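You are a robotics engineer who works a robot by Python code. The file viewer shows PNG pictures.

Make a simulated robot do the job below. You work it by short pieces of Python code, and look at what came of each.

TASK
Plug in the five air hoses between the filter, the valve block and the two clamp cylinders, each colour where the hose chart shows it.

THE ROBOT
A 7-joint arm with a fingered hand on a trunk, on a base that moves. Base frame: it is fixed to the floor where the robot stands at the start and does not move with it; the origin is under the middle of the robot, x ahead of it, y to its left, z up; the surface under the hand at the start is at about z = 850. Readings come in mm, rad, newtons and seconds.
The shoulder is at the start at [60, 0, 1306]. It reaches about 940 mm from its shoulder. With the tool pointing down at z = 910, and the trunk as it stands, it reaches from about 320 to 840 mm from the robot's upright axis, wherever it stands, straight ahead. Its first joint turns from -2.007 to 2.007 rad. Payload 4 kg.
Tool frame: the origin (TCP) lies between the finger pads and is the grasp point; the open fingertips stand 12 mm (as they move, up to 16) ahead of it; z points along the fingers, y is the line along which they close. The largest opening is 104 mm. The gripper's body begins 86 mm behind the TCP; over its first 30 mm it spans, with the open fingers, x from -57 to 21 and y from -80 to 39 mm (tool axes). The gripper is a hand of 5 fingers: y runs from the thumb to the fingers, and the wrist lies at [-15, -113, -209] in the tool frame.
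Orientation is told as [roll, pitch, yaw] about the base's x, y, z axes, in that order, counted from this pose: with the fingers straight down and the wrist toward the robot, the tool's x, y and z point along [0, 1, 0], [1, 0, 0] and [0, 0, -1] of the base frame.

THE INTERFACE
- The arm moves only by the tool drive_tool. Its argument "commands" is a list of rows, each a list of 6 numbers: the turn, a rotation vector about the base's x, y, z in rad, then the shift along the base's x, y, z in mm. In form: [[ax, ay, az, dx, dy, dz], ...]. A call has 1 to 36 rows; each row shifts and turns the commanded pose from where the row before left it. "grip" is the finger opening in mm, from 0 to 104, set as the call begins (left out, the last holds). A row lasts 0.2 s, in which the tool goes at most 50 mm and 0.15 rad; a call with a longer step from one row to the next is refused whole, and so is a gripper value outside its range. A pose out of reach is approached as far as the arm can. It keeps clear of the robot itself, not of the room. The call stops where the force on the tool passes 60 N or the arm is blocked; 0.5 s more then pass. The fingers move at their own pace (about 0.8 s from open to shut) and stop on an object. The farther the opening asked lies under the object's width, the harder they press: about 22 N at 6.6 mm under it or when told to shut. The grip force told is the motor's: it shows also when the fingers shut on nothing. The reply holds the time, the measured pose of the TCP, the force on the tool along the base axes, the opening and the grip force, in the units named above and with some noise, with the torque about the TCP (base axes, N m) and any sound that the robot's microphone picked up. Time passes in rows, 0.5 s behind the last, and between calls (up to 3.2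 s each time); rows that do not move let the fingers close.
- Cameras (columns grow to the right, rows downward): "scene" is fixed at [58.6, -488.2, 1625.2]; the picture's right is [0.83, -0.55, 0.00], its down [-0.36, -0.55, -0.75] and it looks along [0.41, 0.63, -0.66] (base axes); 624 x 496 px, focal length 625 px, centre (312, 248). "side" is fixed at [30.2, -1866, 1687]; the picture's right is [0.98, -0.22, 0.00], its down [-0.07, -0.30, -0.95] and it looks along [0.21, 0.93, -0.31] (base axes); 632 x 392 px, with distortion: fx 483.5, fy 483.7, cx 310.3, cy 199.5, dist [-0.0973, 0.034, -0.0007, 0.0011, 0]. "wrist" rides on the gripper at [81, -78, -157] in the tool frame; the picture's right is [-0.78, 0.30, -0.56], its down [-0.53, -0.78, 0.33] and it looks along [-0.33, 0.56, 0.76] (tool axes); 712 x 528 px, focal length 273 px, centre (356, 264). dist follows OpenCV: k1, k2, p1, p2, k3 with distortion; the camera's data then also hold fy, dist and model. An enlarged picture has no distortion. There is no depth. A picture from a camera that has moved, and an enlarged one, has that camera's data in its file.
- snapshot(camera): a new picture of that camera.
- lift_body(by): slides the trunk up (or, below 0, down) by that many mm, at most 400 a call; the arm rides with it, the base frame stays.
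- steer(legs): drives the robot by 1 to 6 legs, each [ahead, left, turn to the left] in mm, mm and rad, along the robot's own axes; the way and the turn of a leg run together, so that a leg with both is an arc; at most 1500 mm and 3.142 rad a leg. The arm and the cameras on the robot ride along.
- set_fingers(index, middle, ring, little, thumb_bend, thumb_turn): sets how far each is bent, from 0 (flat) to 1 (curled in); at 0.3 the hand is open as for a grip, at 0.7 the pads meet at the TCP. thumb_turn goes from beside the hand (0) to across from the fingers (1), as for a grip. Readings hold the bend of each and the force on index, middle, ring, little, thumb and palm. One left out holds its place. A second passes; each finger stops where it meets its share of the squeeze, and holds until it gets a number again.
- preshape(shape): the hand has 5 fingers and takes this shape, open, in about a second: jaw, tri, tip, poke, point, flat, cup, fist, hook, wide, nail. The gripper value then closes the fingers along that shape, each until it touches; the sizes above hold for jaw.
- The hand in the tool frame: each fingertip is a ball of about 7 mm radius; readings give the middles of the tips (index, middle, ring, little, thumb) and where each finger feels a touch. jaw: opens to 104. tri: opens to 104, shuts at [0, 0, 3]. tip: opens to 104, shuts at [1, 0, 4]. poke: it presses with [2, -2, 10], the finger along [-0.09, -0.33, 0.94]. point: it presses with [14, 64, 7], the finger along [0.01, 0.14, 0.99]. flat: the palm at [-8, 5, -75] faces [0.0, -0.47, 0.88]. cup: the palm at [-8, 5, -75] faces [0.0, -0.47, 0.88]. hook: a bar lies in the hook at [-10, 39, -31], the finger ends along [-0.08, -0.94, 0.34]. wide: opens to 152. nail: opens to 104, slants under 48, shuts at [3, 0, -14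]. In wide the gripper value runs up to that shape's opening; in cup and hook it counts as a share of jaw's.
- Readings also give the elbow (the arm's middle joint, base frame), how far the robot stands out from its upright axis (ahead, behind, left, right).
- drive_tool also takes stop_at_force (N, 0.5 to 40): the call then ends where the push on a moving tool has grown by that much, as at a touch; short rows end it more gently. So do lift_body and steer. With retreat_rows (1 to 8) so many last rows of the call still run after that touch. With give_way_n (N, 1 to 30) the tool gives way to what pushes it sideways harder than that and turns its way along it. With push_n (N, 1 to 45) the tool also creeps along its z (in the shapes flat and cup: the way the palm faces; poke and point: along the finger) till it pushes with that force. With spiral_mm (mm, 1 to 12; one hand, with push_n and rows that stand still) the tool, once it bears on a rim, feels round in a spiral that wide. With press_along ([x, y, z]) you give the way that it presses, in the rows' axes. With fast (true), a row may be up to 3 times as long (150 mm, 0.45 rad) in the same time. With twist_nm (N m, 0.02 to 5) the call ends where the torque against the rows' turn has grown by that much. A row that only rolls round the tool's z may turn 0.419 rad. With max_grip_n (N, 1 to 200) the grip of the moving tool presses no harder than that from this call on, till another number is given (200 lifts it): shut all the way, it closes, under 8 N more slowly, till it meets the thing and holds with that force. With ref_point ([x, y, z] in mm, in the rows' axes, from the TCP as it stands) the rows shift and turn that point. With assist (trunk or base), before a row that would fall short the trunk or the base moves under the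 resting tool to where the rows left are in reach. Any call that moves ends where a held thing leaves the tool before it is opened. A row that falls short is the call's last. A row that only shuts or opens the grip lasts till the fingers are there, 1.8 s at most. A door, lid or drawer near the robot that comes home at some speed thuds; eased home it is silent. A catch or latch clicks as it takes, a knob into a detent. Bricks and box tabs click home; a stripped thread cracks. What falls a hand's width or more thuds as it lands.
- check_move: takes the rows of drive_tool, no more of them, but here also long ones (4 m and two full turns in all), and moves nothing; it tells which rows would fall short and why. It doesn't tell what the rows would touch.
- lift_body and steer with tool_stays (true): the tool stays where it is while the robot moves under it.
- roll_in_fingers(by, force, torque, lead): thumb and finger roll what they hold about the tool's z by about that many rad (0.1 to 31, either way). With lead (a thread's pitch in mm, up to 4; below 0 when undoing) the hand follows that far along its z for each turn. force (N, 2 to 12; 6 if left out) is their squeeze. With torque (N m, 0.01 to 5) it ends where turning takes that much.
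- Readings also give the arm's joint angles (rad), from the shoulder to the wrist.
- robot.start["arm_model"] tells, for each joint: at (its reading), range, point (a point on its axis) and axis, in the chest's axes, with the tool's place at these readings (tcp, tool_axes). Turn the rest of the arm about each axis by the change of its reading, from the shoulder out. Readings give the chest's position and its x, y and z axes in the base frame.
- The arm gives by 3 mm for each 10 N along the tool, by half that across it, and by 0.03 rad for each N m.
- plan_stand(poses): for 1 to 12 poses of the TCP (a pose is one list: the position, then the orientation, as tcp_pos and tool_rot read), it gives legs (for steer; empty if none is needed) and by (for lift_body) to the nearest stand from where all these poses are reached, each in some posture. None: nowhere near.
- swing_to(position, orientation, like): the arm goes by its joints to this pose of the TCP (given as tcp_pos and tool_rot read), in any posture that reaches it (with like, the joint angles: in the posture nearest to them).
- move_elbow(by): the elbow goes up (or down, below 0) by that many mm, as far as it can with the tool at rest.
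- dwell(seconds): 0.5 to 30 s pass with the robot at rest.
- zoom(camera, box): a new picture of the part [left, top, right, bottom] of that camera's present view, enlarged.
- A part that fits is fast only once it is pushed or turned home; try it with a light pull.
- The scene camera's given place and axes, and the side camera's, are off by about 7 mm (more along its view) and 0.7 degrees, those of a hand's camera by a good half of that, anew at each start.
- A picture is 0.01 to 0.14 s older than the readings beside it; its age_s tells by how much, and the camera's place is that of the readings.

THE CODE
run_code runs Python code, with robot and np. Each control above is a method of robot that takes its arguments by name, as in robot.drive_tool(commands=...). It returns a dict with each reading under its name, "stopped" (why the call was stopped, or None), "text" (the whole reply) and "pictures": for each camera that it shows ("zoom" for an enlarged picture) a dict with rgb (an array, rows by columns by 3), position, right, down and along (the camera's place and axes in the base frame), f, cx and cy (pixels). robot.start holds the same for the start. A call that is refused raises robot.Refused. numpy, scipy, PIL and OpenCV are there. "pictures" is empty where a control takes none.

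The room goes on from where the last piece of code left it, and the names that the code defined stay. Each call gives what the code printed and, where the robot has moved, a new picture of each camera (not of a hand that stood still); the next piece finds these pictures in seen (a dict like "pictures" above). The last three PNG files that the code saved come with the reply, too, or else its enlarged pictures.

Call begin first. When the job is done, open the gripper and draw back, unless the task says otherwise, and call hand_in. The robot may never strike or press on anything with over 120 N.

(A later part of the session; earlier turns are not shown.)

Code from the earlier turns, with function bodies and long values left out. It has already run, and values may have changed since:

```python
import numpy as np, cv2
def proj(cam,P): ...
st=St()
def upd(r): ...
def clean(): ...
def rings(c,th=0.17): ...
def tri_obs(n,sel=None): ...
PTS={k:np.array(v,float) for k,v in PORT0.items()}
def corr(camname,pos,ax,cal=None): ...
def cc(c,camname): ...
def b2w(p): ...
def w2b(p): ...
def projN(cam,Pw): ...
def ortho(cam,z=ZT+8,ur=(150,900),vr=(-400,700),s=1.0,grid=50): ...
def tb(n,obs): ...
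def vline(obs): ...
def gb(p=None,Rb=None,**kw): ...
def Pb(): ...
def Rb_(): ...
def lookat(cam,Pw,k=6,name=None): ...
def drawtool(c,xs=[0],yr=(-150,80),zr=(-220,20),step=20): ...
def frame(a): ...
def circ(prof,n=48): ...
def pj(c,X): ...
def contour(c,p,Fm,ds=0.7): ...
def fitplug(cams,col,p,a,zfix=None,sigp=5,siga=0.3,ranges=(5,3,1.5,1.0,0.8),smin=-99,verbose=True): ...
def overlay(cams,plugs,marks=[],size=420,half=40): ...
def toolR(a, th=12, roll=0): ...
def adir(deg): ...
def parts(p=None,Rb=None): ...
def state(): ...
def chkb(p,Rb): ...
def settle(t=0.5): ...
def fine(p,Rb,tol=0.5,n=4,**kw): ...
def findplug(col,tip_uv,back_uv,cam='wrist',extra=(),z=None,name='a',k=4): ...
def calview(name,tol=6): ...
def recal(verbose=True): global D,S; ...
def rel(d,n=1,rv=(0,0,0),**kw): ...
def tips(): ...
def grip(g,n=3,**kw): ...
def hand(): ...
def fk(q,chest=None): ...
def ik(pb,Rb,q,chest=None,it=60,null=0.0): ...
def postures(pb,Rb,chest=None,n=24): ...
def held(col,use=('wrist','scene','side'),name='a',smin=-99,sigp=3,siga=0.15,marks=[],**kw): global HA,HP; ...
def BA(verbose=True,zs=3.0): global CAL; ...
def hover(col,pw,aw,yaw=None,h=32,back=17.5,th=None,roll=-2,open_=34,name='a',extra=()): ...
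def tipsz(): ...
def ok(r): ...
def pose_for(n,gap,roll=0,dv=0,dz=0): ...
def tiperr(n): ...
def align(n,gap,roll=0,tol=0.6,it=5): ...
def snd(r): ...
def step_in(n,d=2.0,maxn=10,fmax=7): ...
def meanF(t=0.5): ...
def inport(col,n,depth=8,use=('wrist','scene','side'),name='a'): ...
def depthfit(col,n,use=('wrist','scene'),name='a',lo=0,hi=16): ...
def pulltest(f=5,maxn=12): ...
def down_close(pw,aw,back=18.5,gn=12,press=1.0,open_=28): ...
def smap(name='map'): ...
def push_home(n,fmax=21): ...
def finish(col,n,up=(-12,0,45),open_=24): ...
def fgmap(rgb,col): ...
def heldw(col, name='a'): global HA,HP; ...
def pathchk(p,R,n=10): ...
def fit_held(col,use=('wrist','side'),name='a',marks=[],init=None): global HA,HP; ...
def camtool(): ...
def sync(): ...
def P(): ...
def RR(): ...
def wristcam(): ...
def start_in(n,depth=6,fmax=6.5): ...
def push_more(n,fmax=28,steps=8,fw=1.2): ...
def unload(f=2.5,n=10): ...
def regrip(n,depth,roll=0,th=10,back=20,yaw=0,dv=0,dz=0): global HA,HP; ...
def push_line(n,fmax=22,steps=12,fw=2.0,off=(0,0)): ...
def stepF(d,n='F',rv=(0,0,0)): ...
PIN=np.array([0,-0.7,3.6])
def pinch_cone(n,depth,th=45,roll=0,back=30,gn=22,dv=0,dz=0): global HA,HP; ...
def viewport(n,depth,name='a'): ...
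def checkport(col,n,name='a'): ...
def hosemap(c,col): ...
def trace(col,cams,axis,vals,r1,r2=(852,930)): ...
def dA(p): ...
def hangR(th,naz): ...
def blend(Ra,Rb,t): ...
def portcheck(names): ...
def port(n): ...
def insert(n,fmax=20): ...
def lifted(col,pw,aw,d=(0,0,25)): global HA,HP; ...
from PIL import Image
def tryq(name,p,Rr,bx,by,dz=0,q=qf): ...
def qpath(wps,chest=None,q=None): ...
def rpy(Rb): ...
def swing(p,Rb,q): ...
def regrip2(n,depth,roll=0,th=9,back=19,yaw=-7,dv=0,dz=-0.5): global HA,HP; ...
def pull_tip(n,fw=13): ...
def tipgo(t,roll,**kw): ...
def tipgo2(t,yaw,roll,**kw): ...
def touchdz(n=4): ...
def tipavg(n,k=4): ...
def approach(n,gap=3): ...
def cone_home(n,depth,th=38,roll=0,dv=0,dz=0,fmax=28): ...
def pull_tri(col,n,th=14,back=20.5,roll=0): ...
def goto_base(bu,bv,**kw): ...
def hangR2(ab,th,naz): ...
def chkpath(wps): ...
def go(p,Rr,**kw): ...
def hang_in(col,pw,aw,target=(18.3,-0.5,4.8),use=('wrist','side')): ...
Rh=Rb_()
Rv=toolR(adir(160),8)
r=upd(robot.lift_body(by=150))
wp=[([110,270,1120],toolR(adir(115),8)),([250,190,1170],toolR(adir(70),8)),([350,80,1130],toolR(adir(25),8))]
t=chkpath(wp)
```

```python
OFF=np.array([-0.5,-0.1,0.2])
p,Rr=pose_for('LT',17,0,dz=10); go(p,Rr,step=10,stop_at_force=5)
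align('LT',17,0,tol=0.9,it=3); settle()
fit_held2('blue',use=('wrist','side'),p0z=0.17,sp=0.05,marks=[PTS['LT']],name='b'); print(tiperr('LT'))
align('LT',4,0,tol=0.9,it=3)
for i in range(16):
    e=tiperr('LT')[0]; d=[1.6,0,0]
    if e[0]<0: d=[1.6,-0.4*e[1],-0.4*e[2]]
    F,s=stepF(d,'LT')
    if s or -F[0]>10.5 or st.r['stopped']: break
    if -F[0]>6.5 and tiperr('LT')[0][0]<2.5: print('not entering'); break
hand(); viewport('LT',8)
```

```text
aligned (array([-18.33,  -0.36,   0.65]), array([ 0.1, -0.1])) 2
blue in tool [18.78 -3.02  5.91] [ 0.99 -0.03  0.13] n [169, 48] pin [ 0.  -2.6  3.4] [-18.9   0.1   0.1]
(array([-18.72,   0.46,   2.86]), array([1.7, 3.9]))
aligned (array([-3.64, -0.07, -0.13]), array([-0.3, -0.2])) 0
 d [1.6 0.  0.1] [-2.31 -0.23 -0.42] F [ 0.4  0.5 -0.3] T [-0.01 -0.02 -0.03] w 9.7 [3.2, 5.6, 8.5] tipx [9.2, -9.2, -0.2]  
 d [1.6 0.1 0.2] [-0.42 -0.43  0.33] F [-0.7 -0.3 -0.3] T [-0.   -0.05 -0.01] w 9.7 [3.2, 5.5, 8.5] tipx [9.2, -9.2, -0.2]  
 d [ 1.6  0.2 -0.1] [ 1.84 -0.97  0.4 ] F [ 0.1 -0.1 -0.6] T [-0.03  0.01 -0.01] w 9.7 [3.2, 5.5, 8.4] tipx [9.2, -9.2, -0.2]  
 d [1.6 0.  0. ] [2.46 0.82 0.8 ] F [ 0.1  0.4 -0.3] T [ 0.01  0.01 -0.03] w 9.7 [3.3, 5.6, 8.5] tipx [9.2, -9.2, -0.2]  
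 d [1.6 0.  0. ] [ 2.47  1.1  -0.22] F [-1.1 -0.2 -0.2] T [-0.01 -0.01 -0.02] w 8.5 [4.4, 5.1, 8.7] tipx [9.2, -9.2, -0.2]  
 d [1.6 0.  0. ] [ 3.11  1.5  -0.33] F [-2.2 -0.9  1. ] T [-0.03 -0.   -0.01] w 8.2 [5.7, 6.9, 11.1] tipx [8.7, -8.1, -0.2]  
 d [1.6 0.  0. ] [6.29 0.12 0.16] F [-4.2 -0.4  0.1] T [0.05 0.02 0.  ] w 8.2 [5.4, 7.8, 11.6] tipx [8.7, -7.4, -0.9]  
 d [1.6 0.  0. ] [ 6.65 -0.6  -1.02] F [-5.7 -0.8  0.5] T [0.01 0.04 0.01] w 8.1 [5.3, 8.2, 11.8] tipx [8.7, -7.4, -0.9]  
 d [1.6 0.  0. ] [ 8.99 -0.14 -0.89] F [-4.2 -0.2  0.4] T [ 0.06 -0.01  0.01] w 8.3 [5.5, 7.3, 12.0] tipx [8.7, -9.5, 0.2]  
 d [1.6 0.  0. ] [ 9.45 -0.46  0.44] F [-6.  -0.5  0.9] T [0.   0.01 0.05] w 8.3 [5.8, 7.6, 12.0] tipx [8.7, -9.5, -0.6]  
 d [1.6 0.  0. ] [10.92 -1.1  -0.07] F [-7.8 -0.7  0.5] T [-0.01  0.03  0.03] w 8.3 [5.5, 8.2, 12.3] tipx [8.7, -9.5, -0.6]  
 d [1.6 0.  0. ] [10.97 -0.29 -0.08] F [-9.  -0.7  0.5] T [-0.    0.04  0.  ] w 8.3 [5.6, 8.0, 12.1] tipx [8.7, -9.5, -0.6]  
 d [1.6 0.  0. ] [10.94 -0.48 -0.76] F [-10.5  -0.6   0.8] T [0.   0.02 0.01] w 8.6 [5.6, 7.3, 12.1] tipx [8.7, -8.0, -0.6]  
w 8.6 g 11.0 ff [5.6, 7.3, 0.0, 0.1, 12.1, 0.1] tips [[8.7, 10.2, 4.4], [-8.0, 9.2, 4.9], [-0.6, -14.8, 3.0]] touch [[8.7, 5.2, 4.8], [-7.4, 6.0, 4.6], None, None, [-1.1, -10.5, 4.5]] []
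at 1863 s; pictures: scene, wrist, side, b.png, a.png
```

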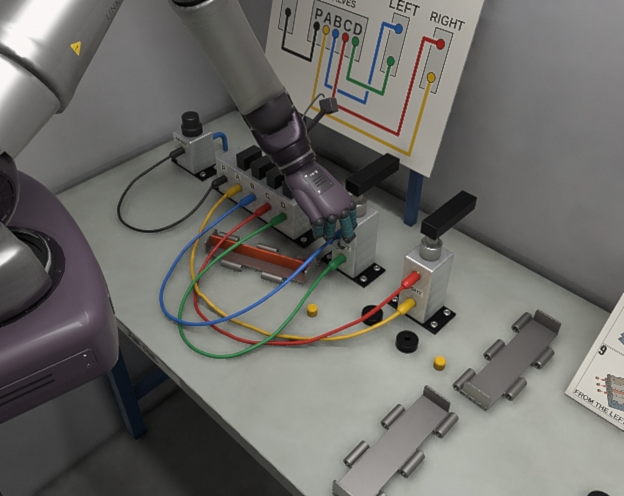

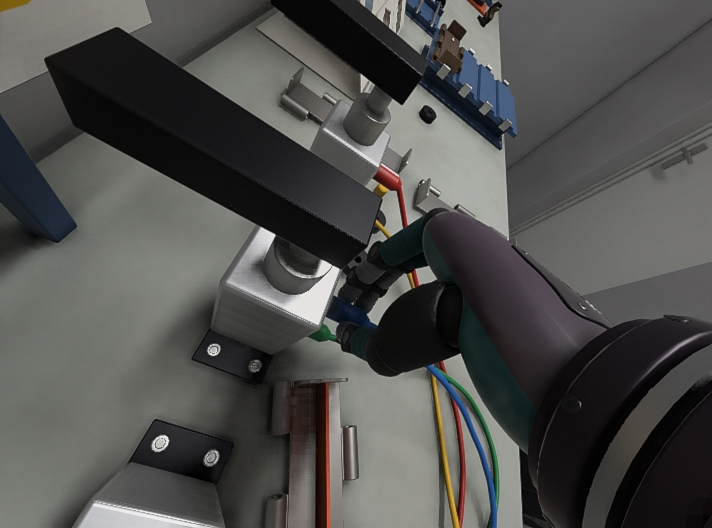

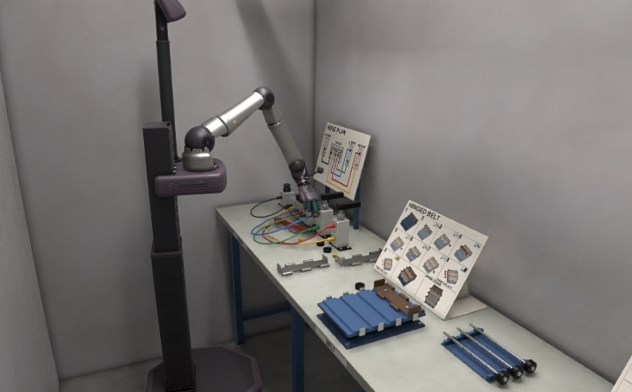

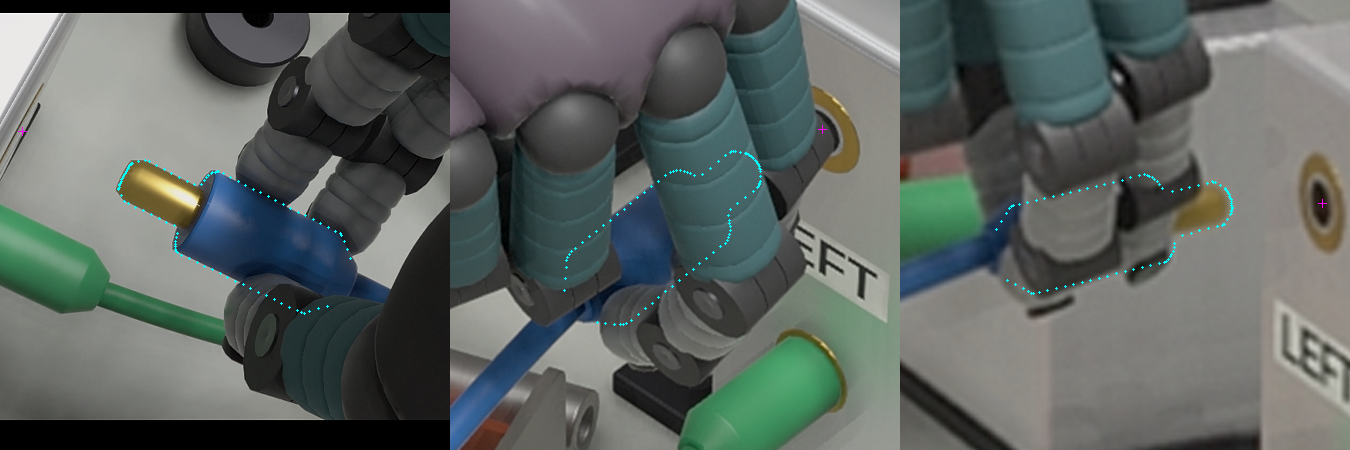

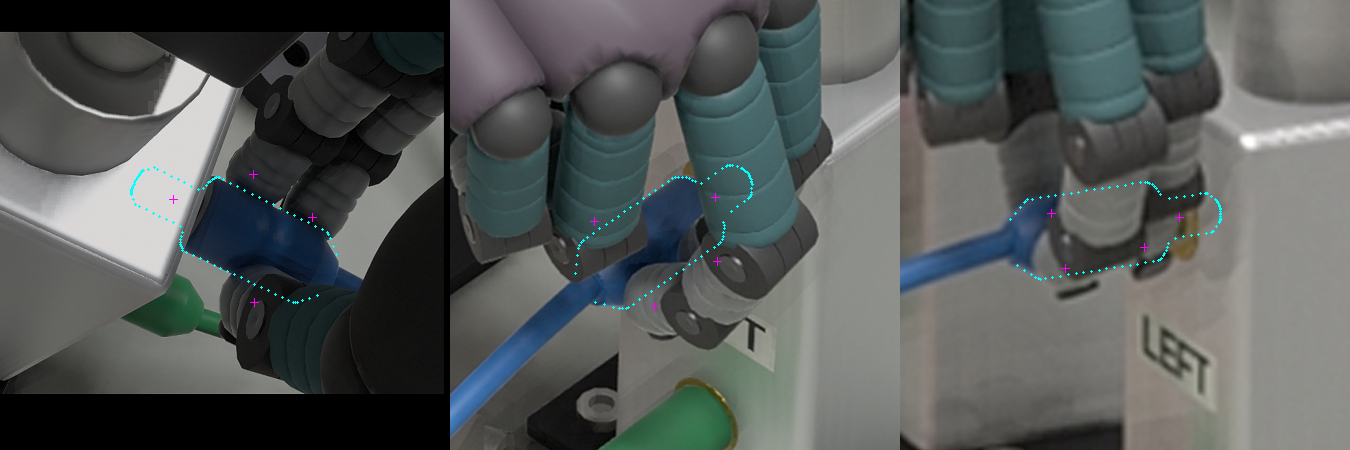

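```python
grip(0,3,max_grip_n=22); hand()
for i in range(10):
    F,s=stepF([1.6,0,0.1],'LT')
    if s or -F[0]>21.5 or st.r['stopped'] or st.r['fingertips'][4][0]<-4.8: break
print(s); hand()
if s:
    finish('blue','LT'); ok(rel([-45,0,30],6)); settle(); checkport('blue','LT')
```

```text
w 7.1 g 22.4 ff [9.4, 13.6, 0.0, 0.0, 21.9, 0.0] tips [[9.3, 8.4, 4.0], [-4.5, 10.2, 4.5], [-0.6, -14.8, 3.0]] touch [[7.8, 4.8, 3.5], [-4.4, 6.1, 3.4], None, None, [1.1, -9.7, 4.8]] []
 d [1.6 0.  0.1] [12.63 -0.29 -0.47] F [-13.5  -0.    1. ] T [ 0.    0.05 -0.01] w 7.1 [9.8, 14.1, 23.6] tipx [9.3, -5.3, -0.6]  
 d [1.6 0.  0.1] [13.42  0.04 -0.23] F [-15.1  -0.    0.4] T [-0.02  0.04 -0.01] w 7.4 [10.4, 13.0, 23.1] tipx [7.6, -7.8, -1.0]  
 d [1.6 0.  0.1] [15.29  1.44  0.49] F [-13.3  -0.4  -0.1] T [0.   0.05 0.09] w 7.0 [9.8, 13.7, 22.7] tipx [9.2, -6.0, -0.3] {'heard': 'snap'} 
True
w 7.0 g 22.4 ff [9.8, 13.7, 0.1, 0.0, 22.7, 0.0] tips [[9.2, 8.9, 4.3], [-6.0, 8.8, 3.9], [-0.3, -15.2, 3.0]] touch [[8.8, 4.4, 3.2], [-6.0, 4.8, 3.8], None, None, [0.5, -10.4, 3.5]] ['heard: snap']
 pull [538.11  17.86 954.86] [-9.3 -1.4  1.2] [] 
 pull [537.08  18.44 954.39] [-6.5 -0.7 -0.8] [] 
 pull [536.88  18.99 954.02] [-3.1  0.1  0.3] [] 
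 pull [536.31  17.96 954.87] [-0.5 -0.8 -2.2] [] 
 pull [536.08  17.78 954.77] [ 0.6  0.4 -1.6] [] 
 pull [536.28  17.83 954.57] [ 2.6  1.  -1.6] [] 
 pull [535.87  18.27 954.21] [ 5.   1.  -1.8] []
at 1880 s; pictures: scene, wrist, side, a.png
```

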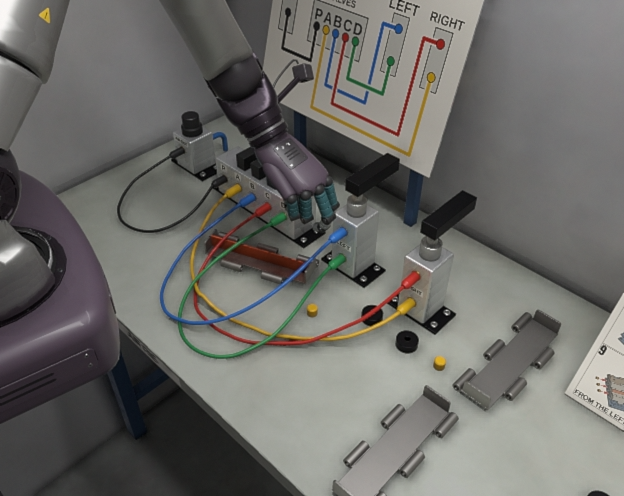

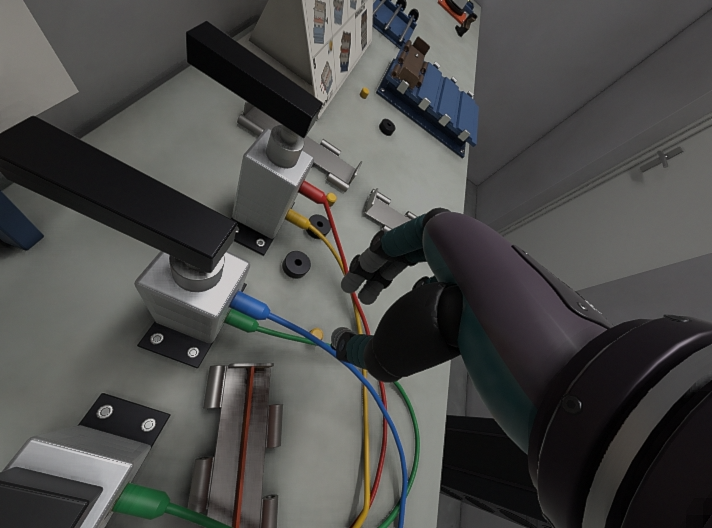

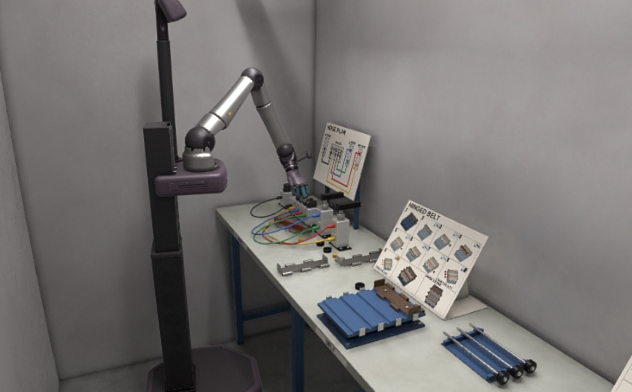

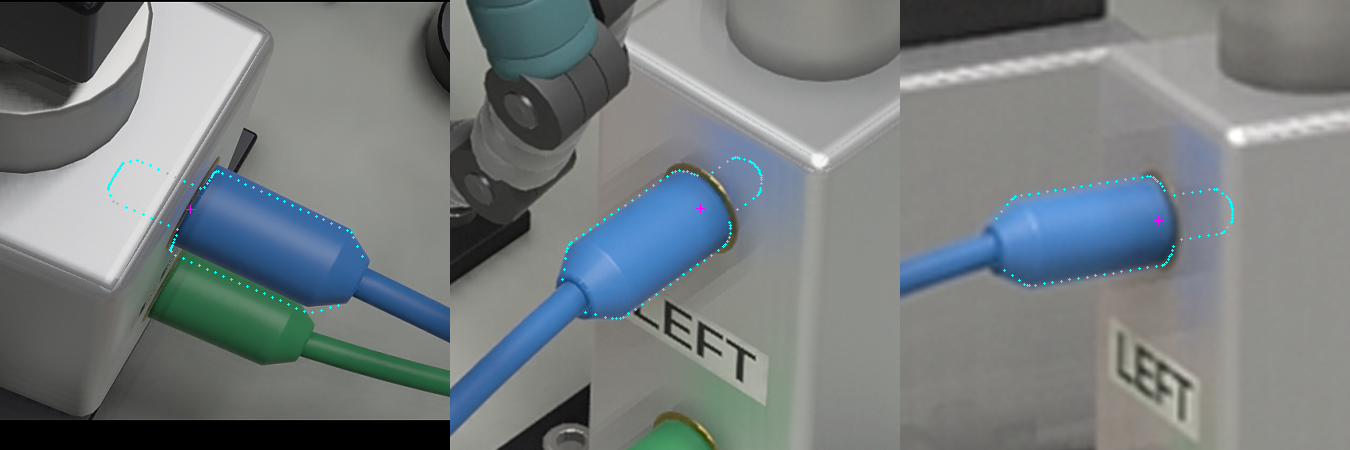

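```python
def strip(names,name):
    ims=[]
    for n in names:
        c=lookat('wrist',PTS[n]-b2w([8,0,0]),6); uv=proj(c,PTS[n]-b2w([8,0,0])); mm=((PTS[n]-c['position'])@c['along'])/c['f']; h=26/mm
        im=Image.fromarray(c['rgb']).crop((int(uv[0]-h),int(uv[1]-h),int(uv[0]+h),int(uv[1]+h))).resize((330,330),Image.LANCZOS); ims.append(np.array(im))
    Image.fromarray(np.concatenate(ims,1)).save(name+'.png')
Rr=toolR(adir(0),8,0)
go([480,60,1040],Rr,step=15,stop_at_force=6)
go([494,205,1010],Rr,step=15,stop_at_force=6); settle(); state()
strip(['P','A','B','C','D'],'a')
```

```text
tcp b [ 495.1  205.4 1009.1] q [-0.85, 1.093, 0.01, 1.398, 2.468, -1.093, -0.421] elbow [ 282.  187. 1495.] {'wrist': array([ 451.,  318., 1214.]), 'cam': array([ 553.,  283., 1176.])} F [ 0.4 -0.3  0.1] w 25.4 0.2
at 1889 s; pictures: scene, wrist, side, a.png
```

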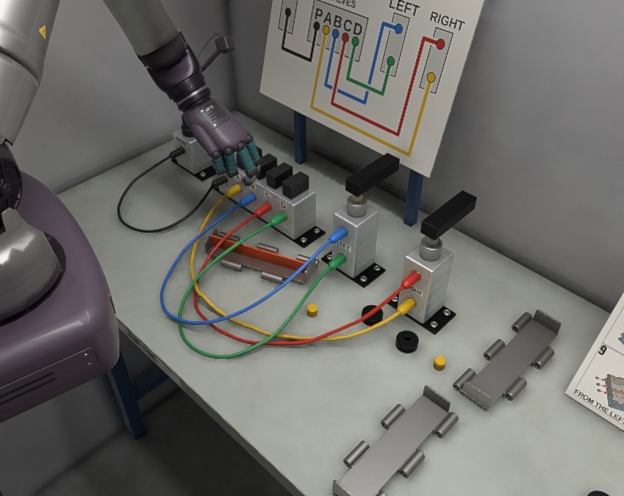

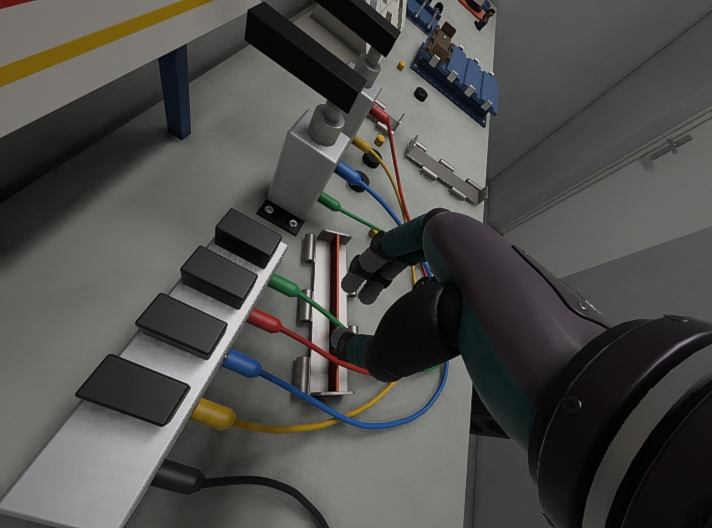

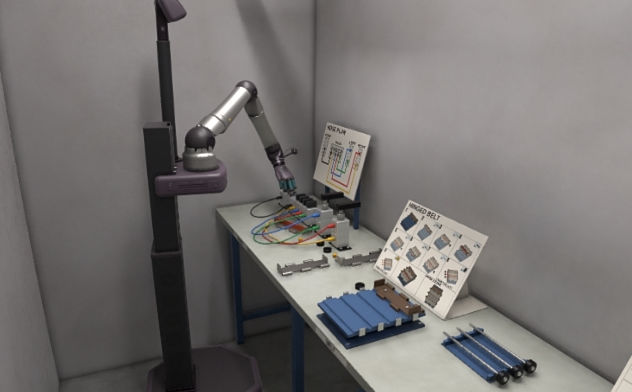

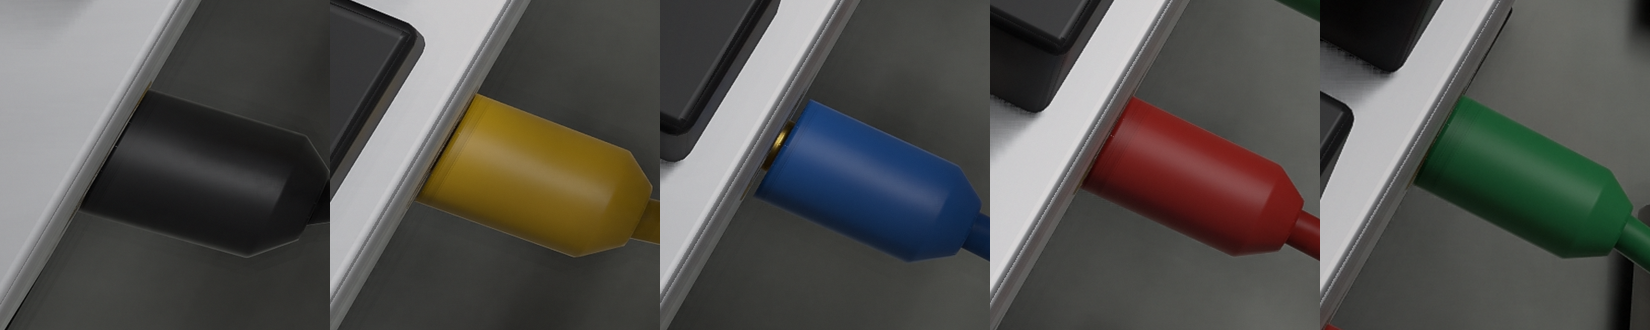

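```python
go([450,230,1010],toolR(adir(0),20,0),step=15,stop_at_force=6)
goto_base(30,140,tool_stays=True)
upd(robot.preshape(shape='tip')); grip(26,3); settle(); state()
portcheck(['P','A','B','C','D'])
OFF=np.array([-0.2,-0.3,0.3])
pinch_cone('B',12.3,th=38,roll=0,back=29.5)
viewport('B',12.3,'b')
for i in range(12):
    pin=Pb()+Rb_()@PIN; e=pin-port('B')
    F,s=stepF([1.8,np.clip(-0.3*e[1],-.5,.5),np.clip(-0.3*e[2],-.5,.5)],'B')
    if -F[0]>20 or st.r['stopped'] or st.r['fingertips'][4][0]<-5: break
hand(); viewport('B',13.5)
```

```text
base None [ 30. 139.   0.] 0.003 []
tcp b [ 449.1  228.2 1008.9] q [-1.065, 0.934, -0.216, 2.019, 2.199, -0.653, 0.147] elbow [ 274.  338. 1538.] {'wrist': array([ 364.,  341., 1200.]), 'cam': array([ 471.,  306., 1184.])} F [-0.1  0.9  0.3] w 24.9 0.0
pinch err [ 0.18  0.07 -0.18] [array([524.5, 229.7, 901.4]), array([486.5, 252.6, 935.1]), array([524.2, 270.3, 902.1])] [0.02 0.13 0.03]
w 4.0 g 5.0 ff [5.5, 0.1, 0.0, 0.0, 4.2, 0.1] tips [[0.8, 10.0, 4.0], [-8.3, -3.8, -52.0], [-2.0, -9.7, 3.0]] touch [[1.8, 5.8, 7.5], None, None, None, [-0.2, -5.4, 5.7]] []
[-2.18 -0.11  1.43] [ 0.02 -0.01  0.  ]
 d [1.8 0.2 0.2] [13.19  0.91  0.44] F [-3.4  1.2 -0.2] T [ 0.01  0.04 -0.03] w 3.5 [5.1, 0.0, 5.6] tipx [0.8, -8.5, -2.0]  
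 d [ 1.8 -0.   0. ] [12.81  0.05  3.08] F [-8.3  0.5  0. ] T [-0.02  0.04 -0.06] w 3.2 [7.7, 0.0, 6.6] tipx [0.8, -8.5, -3.4]  
 d [ 1.8  0.2 -0.5] [14.17  0.73  1.41] F [-10.6  -0.1   0.5] T [ 0.    0.02 -0.05] w 3.4 [9.1, 0.1, 6.9] tipx [0.8, -9.1, -3.4]  
 d [ 1.8  0.  -0.3] [14.46  0.34  1.24] F [-12.    0.1   0.8] T [-0.01  0.07 -0.07] w 3.7 [9.2, 0.0, 7.4] tipx [0.8, -9.1, -4.1]  
 d [ 1.8  0.1 -0.2] [14.79 -1.37  0.31] F [-15.6   0.5   2.2] T [-0.01  0.09 -0.04] w 3.8 [10.9, 0.0, 7.9] tipx [0.8, -9.1, -4.1]  
 d [1.8 0.5 0. ] [14.94  0.82  1.51] F [-17.2  -0.4   2.1] T [ 0.02  0.04 -0.09] w 3.8 [11.8, 0.0, 8.2] tipx [0.8, -9.1, -4.1]  
 d [ 1.8 -0.1 -0.3] [18.5   0.71  2.07] F [-16.3   0.3   3.8] T [ 0.    0.11 -0.02] w 3.2 [9.3, 0.0, 12.9] tipx [0.7, -9.0, -7.2]  
w 3.2 g 10.4 ff [9.3, 0.0, 0.0, 0.0, 12.9, 0.0] tips [[0.7, 11.4, 5.7], [-9.0, -2.1, -52.3], [-7.2, -10.6, 2.8]] touch [[-0.5, 7.0, 5.9], None, None, None, [-5.4, -6.5, 3.4]] []
at 1917 s; pictures: scene, wrist, side, b.png, a.png
```

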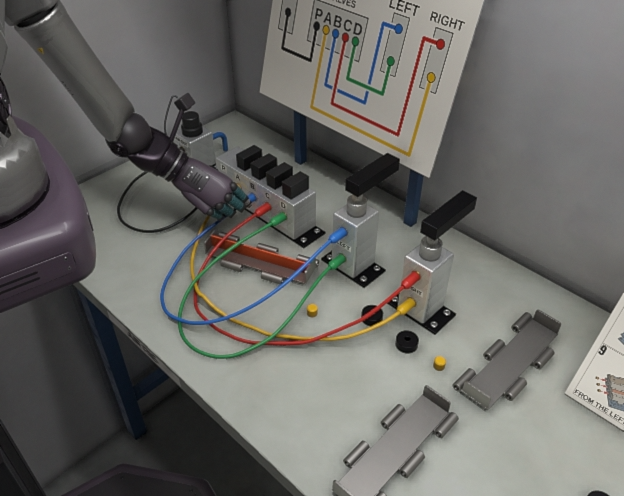

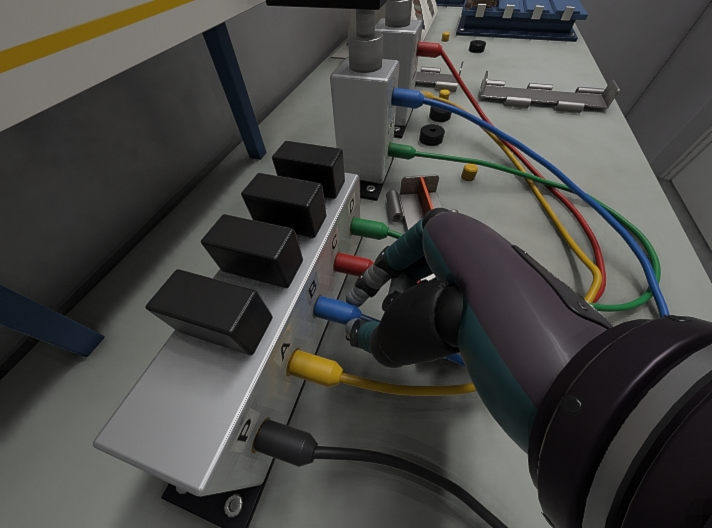

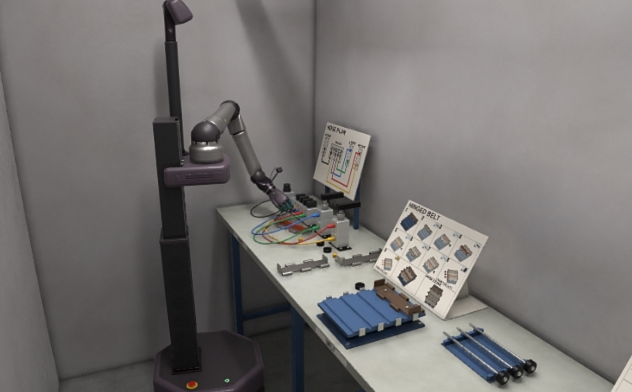

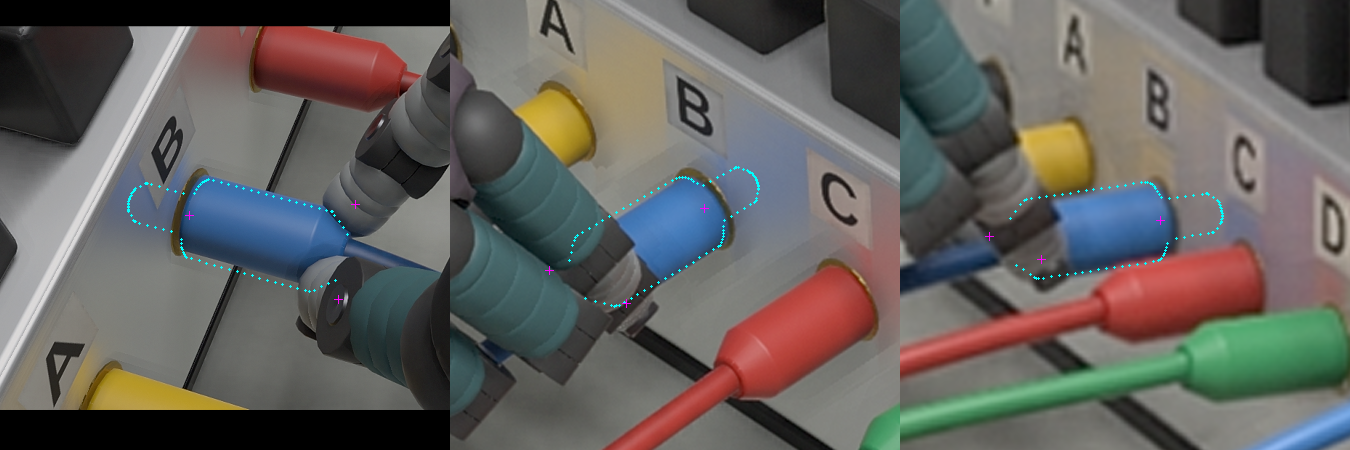

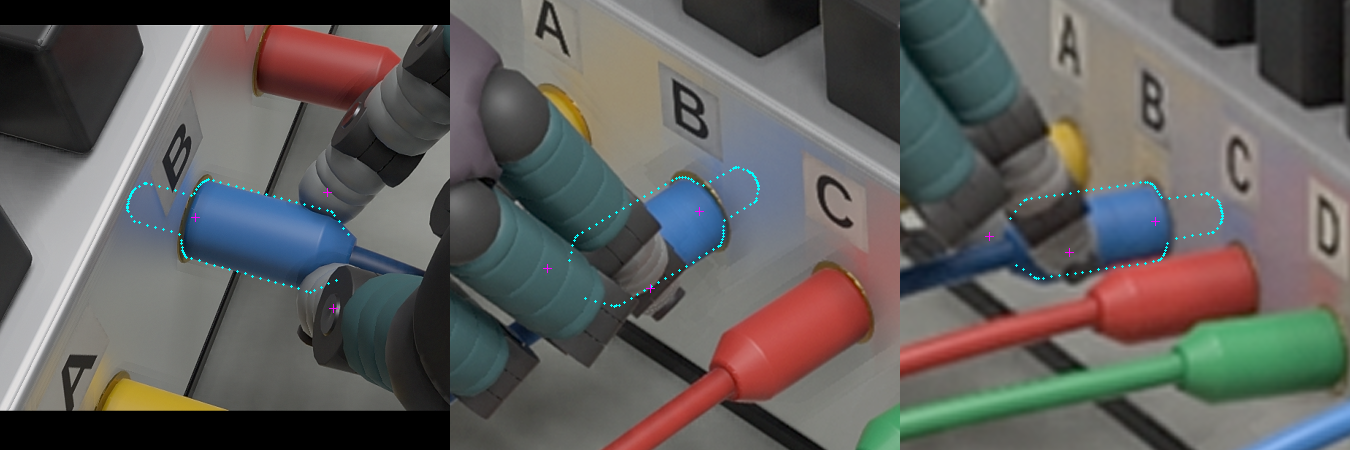

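```python
unload(f=3.5); grip(26,3); ok(rel([-18,0,55],6,stop_at_force=5))
Rr=toolR(adir(0),8,0)
go([494,205,1010],Rr,step=15,stop_at_force=6); settle(); strip(['P','A','B','C','D'],'a')
go([494,385,1030],Rr,step=15,stop_at_force=6); settle(); state()
strip(['F','P'],'b')
```

```text
unloaded [-2.34  0.23  3.22] [527.15 248.89 906.85]
tcp b [ 492.   382.5 1029.2] q [-0.953, 1.021, 0.075, 1.457, 2.501, -1.173, -0.316] elbow [ 307.  328. 1511.] {'wrist': array([ 449.,  495., 1235.]), 'cam': array([ 551.,  460., 1196.])} F [-0.2  0.6  0.5] w 29.0 0.1
at 1939 s; pictures: scene, wrist, side, a.png, b.png
```

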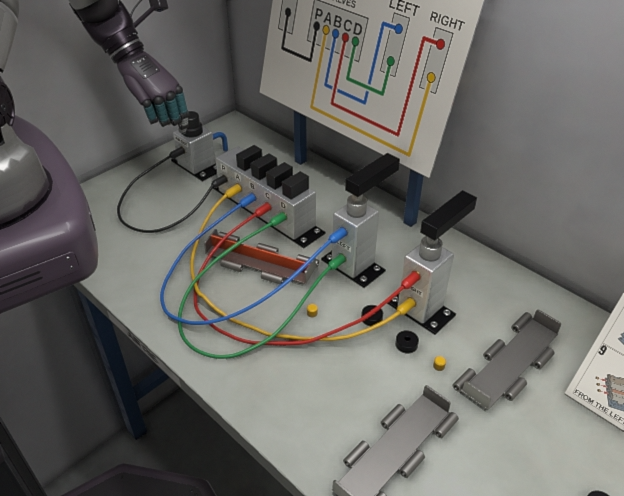

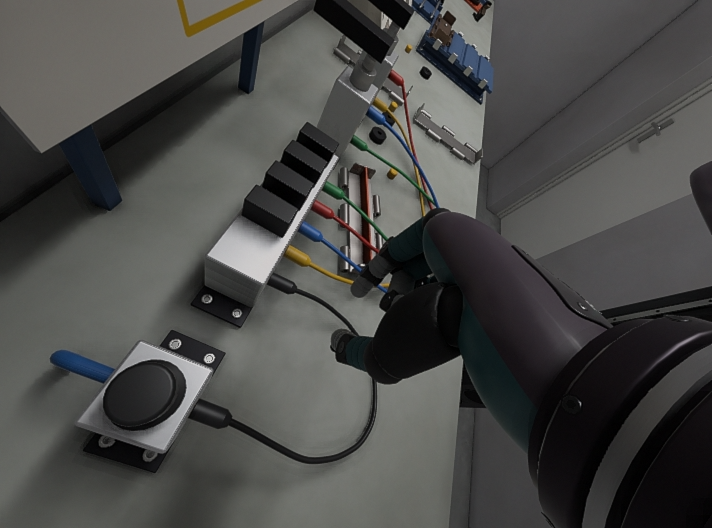

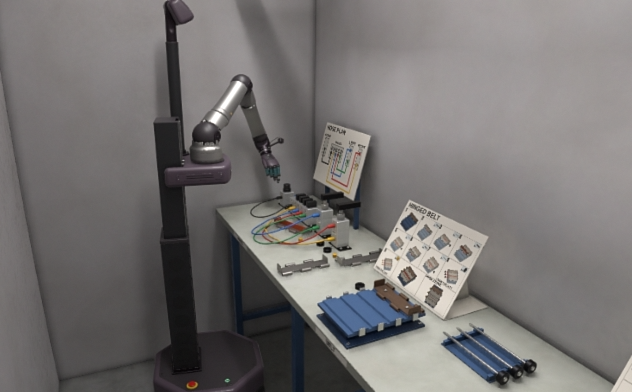

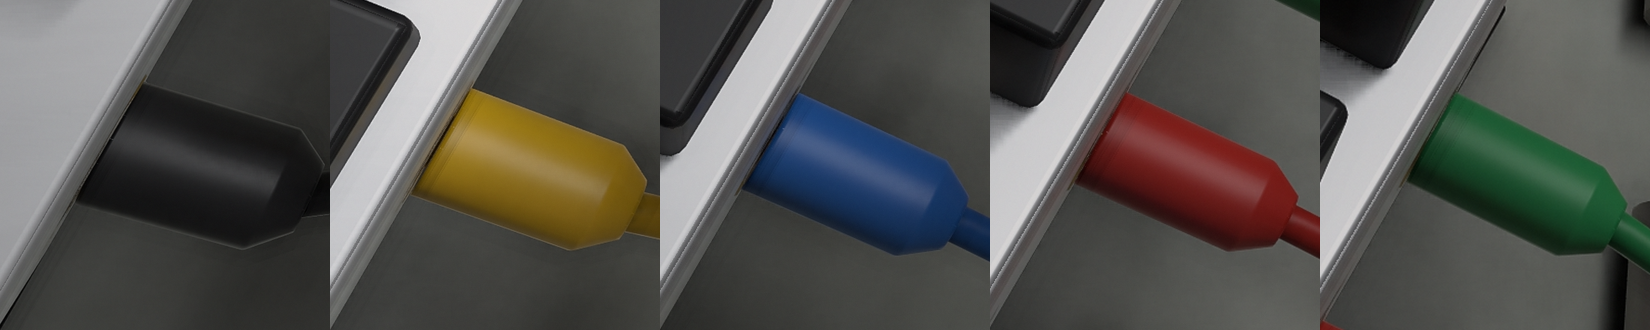

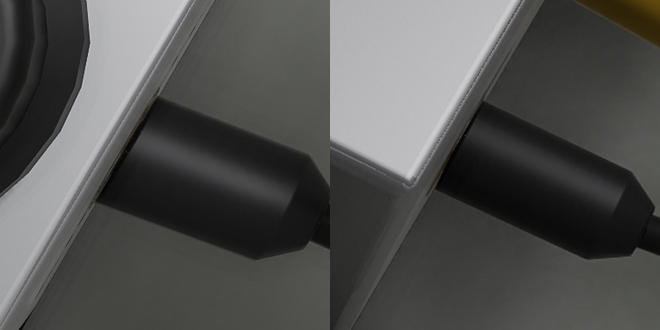

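```python
go([480,250,1000],toolR(adir(-5),9,0),step=15,stop_at_force=6)
upd(robot.preshape(shape='tri')); grip(24,3)
R=toolR(adir(-7),9,0); p=port('B')+[-0.5-19.5,0,-0.8]-R@np.array([0,-1.0,3.4])
go(p+[-8,0,40],R,step=10,stop_at_force=5)
regrip2('B',13.5,back=19.5,dz=-1)
F=pulltest(8.5,maxn=10); hand(); viewport('B',13.5,'b')
for i in range(14):
    F,s=stepF([1.8,0,0],'B')
    if -F[0]>13 or st.r['stopped']: break
unload(f=3.5); grip(24,3); ok(rel([-12,0,45],6,stop_at_force=5))
go([494,205,1010],toolR(adir(0),8,0),step=15,stop_at_force=6); settle(); strip(['P','A','B','C','D'],'a')
```

```text
regrip err [-0.19  0.3   0.18] [array([540.8, 229.4, 900.2]), array([524.4, 231. , 898. ]), array([538.1, 268.2, 900.4])]
w 8.2 g 22.0 ff [10.3, 9.5, 0.0, 0.1, 20.2, 0.0] tips [[9.9, 11.6, 4.1], [-7.8, 11.9, 2.9], [0.4, -11.9, 3.5]] touch [[8.8, 6.7, 4.4], [-6.9, 8.4, 3.6], None, None, [-0.1, -7.4, 3.8]] []
[-1.41  0.43  0.67] [0.0, 0.02, -0.06]
 pull [534.52 250.32 905.33] [-0.4 -0.8 -0.2] [] 
 pull [532.67 250.17 905.05] [ 2.8 -1.9 -1. ] [] 
 pull [532.63 250.27 905.15] [ 2.8 -1.6 -0.8] [] 
 pull [532.76 250.35 905.32] [ 6.2 -0.2 -0.9] [] 
 pull [532.46 250.53 905.36] [ 7.6 -0.9 -1.4] [] 
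 pull [532.88 250.34 904.32] [ 7.9 -0.7 -1.3] [] 
 pull [533.15 249.78 905.42] [ 8.9 -1.   0.1] [] 
w 7.0 g 21.6 ff [10.7, 7.3, 0.1, 0.0, 18.8, 0.1] tips [[9.4, 12.7, 4.2], [-7.8, 11.9, 2.9], [1.4, -12.3, 3.2]] touch [[10.2, 8.3, 5.5], [-6.2, 6.2, 4.0], None, None, [1.8, -7.6, 4.6]] []
 d [1.8 0.  0. ] [12.29  1.59 -0.56] F [ 6.8 -0.9 -0.2] T [-0.   -0.01  0.  ] w 7.0 [10.7, 8.2, 18.4] tipx [9.4, -7.8, 1.4]  
 d [1.8 0.  0. ] [12.52  1.56 -0.76] F [ 3.5 -1.1  0.3] T [ 0.02 -0.    0.  ] w 7.0 [10.9, 9.0, 19.2] tipx [9.4, -7.8, 1.4]  
 d [1.8 0.  0. ] [13.76  1.39 -0.36] F [ 1.1  1.2 -0.4] T [ 0.05 -0.01  0.  ] w 6.9 [9.5, 9.3, 20.0] tipx [9.4, -7.8, 1.4]  
 d [1.8 0.  0. ] [14.28  0.75 -0.34] F [-2.5  0.8 -0.2] T [ 0.    0.   -0.04] w 6.9 [9.7, 10.9, 20.0] tipx [9.4, -7.8, 0.1]  
 d [1.8 0.  0. ] [13.8  0.9 -0.1] F [-6.4  0.8  0.5] T [ 0.05  0.04 -0.05] w 6.9 [9.6, 12.2, 20.7] tipx [9.4, -7.8, 0.1]  
 d [1.8 0.  0. ] [14.13  0.65 -0.28] F [-8.4 -0.4  0.8] T [-0.03  0.01 -0.06] w 6.9 [9.8, 13.2, 20.4] tipx [9.4, -7.8, -0.3]  
 d [1.8 0.  0. ] [14.22 -0.16 -1.95] F [-10.5  -0.1   1. ] T [-0.01  0.05 -0.06] w 7.0 [9.8, 13.7, 20.7] tipx [9.4, -7.8, -0.3]  
 d [1.8 0.  0. ] [13.91  0.56 -1.77] F [-13.3   0.8   3.3] T [-0.    0.08 -0.08] w 7.0 [10.4, 14.6, 22.0] tipx [9.4, -7.8, -0.3]  
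unloaded [-2.36 -1.25  0.56] [534.6  249.58 904.36]
at 1984 s; pictures: scene, wrist, side, b.png, a.png
```

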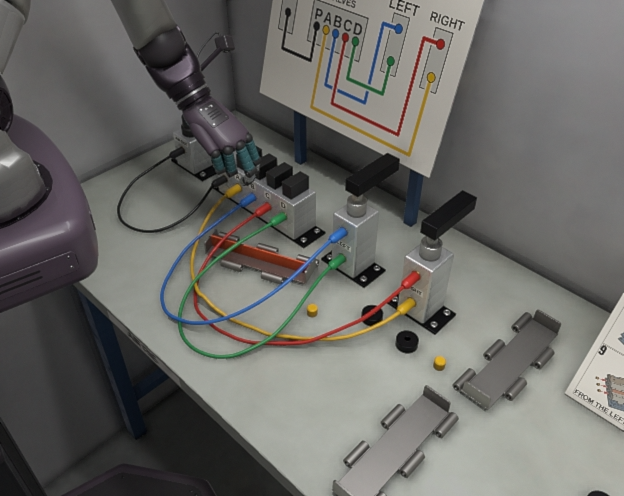

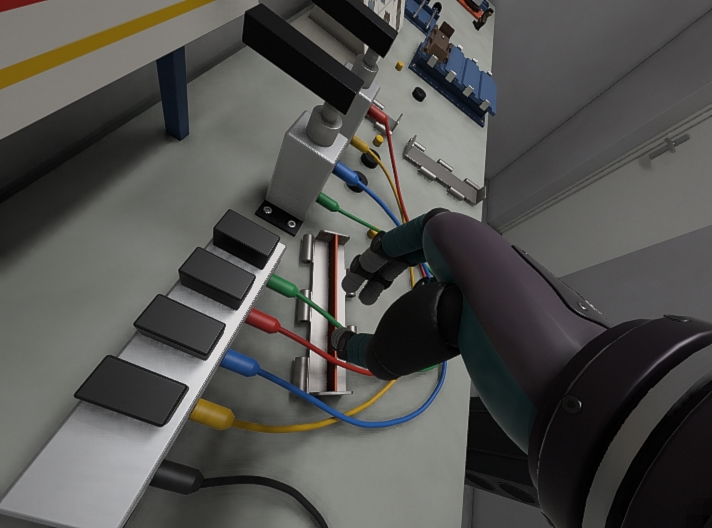

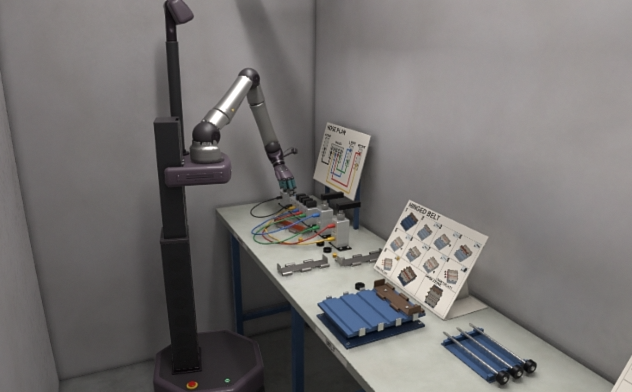

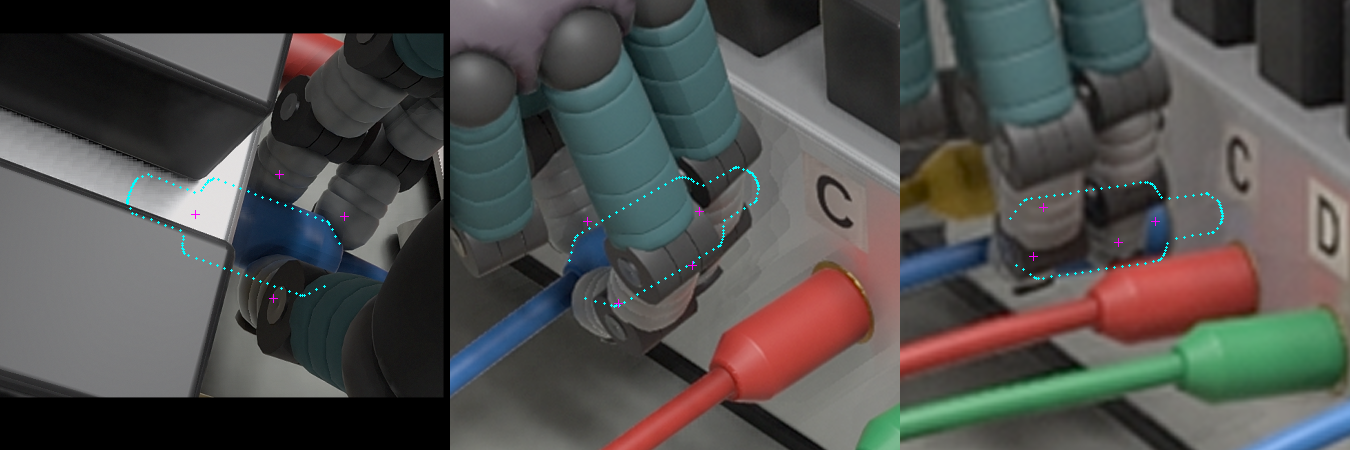

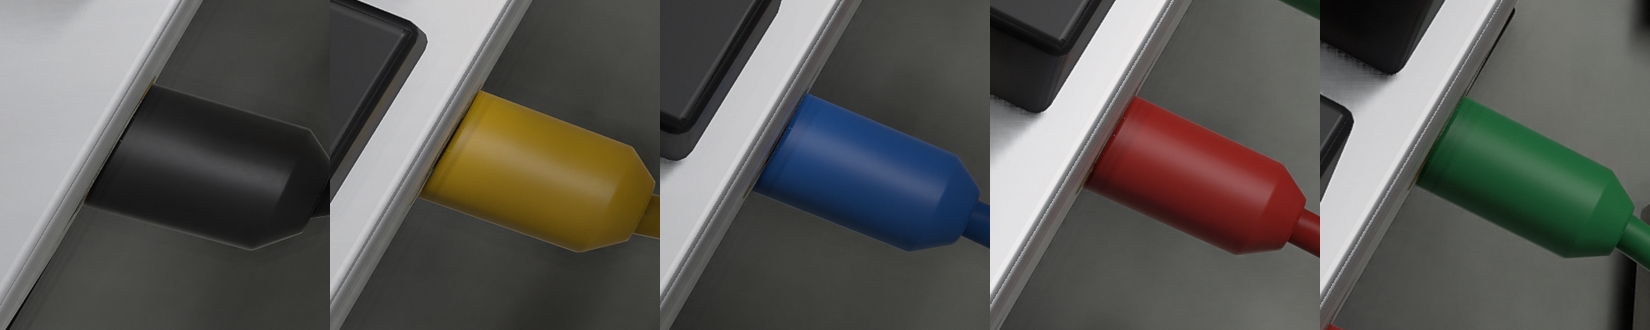

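```python
try:
    print(state())
except Exception as e:
    print(e)
r=go([494,205,1070],toolR(adir(0),8,0),step=15,stop_at_force=6)
r=go([480,-20,1070],toolR(adir(0),8,0),step=15,stop_at_force=6)
try:
    print(r['text'])
except Exception as e:
    print(r)
strip(['LT','LB','RT','RB'],'a')
```

```text
tcp b [ 493.9  204.8 1009.9] q [-0.763, 0.923, -0.082, 1.841, 2.314, -0.799, -0.311] elbow [ 325.  274. 1542.] {'wrist': array([ 450.,  318., 1215.]), 'cam': array([ 552.,  283., 1176.])} F [-0.7  0.2 -0.4] w 23.7 0.1
None
None
at 1996 s; pictures: scene, wrist, side, a.png
```

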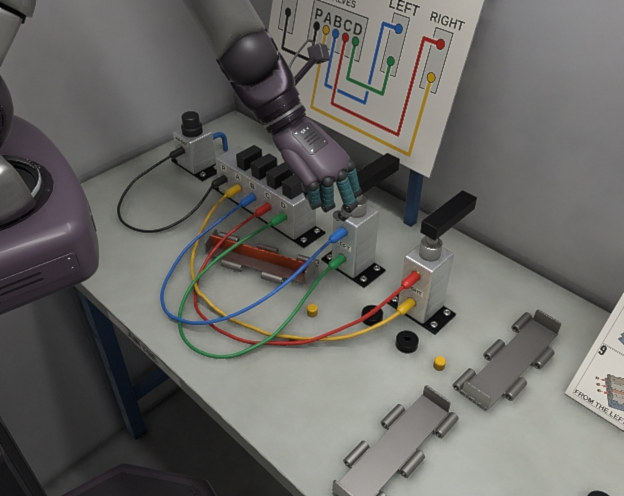

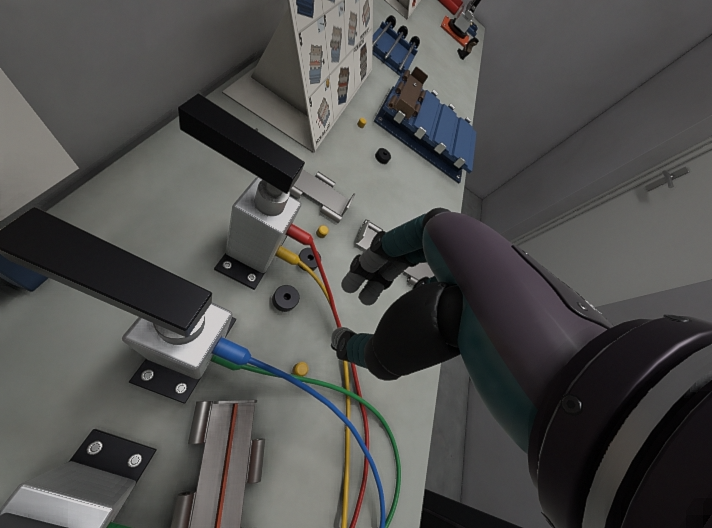

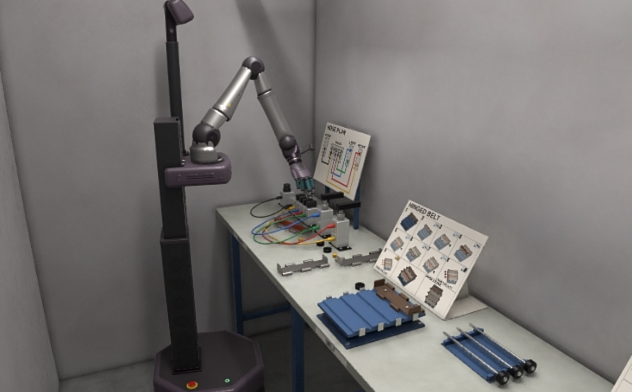

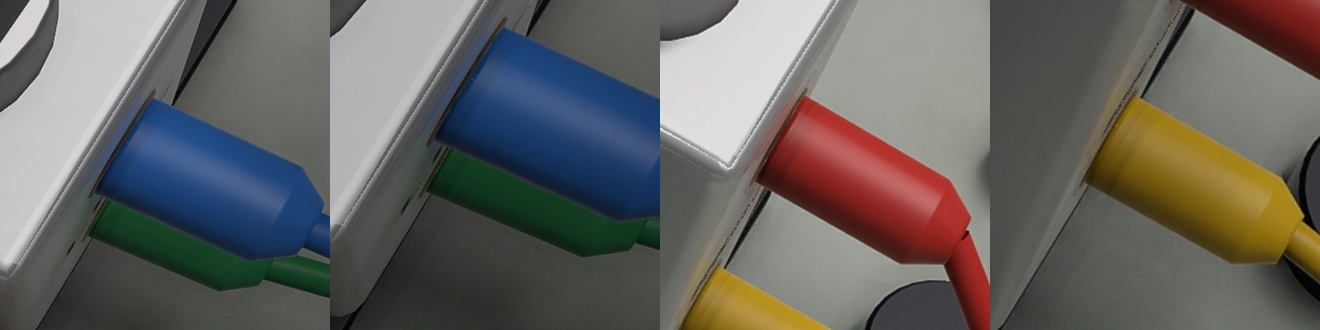

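```python
go([440,20,1130],toolR(adir(0),8,0),step=20,stop_at_force=8)
grip(80,4)
go([420,200,1130],toolR(adir(45),8),step=20,stop_at_force=8)
goto_base(-150,140)
state()
s=robot.snapshot(camera='scene')['pictures']['scene']['rgb']
s0=robot.start['pictures']['scene']['rgb']
Image.fromarray(np.concatenate([s0,s],1)).resize((1872,744),Image.LANCZOS).save('cmp.png')
s=robot.snapshot(camera='side')['pictures']['side']['rgb']
s0=robot.start['pictures']['side']['rgb']
Image.fromarray(np.concatenate([s0,s],1)).resize((1896,588),Image.LANCZOS).save('cmp2.png')
z=robot.zoom(camera='scene',box=[100,0,500,380])['pictures']['zoom']['rgb']
Image.fromarray(z).save('z.png')
```

```text
base None [-144.  139.    0.] -0.002 []
tcp b [ 246.4  199.  1134.5] q [-0.801, 0.33, -0.093, 2.409, 1.695, -0.555, -0.473] elbow [  10.  191. 1659.] {'wrist': array([ 135.,  249., 1339.]), 'cam': array([ 232.,  296., 1301.])} F [-0.3 -0.4  0.5] w 82.8 0.2
at 2012 s; pictures: scene, wrist, side, cmp.png, cmp2.png, z.png
```

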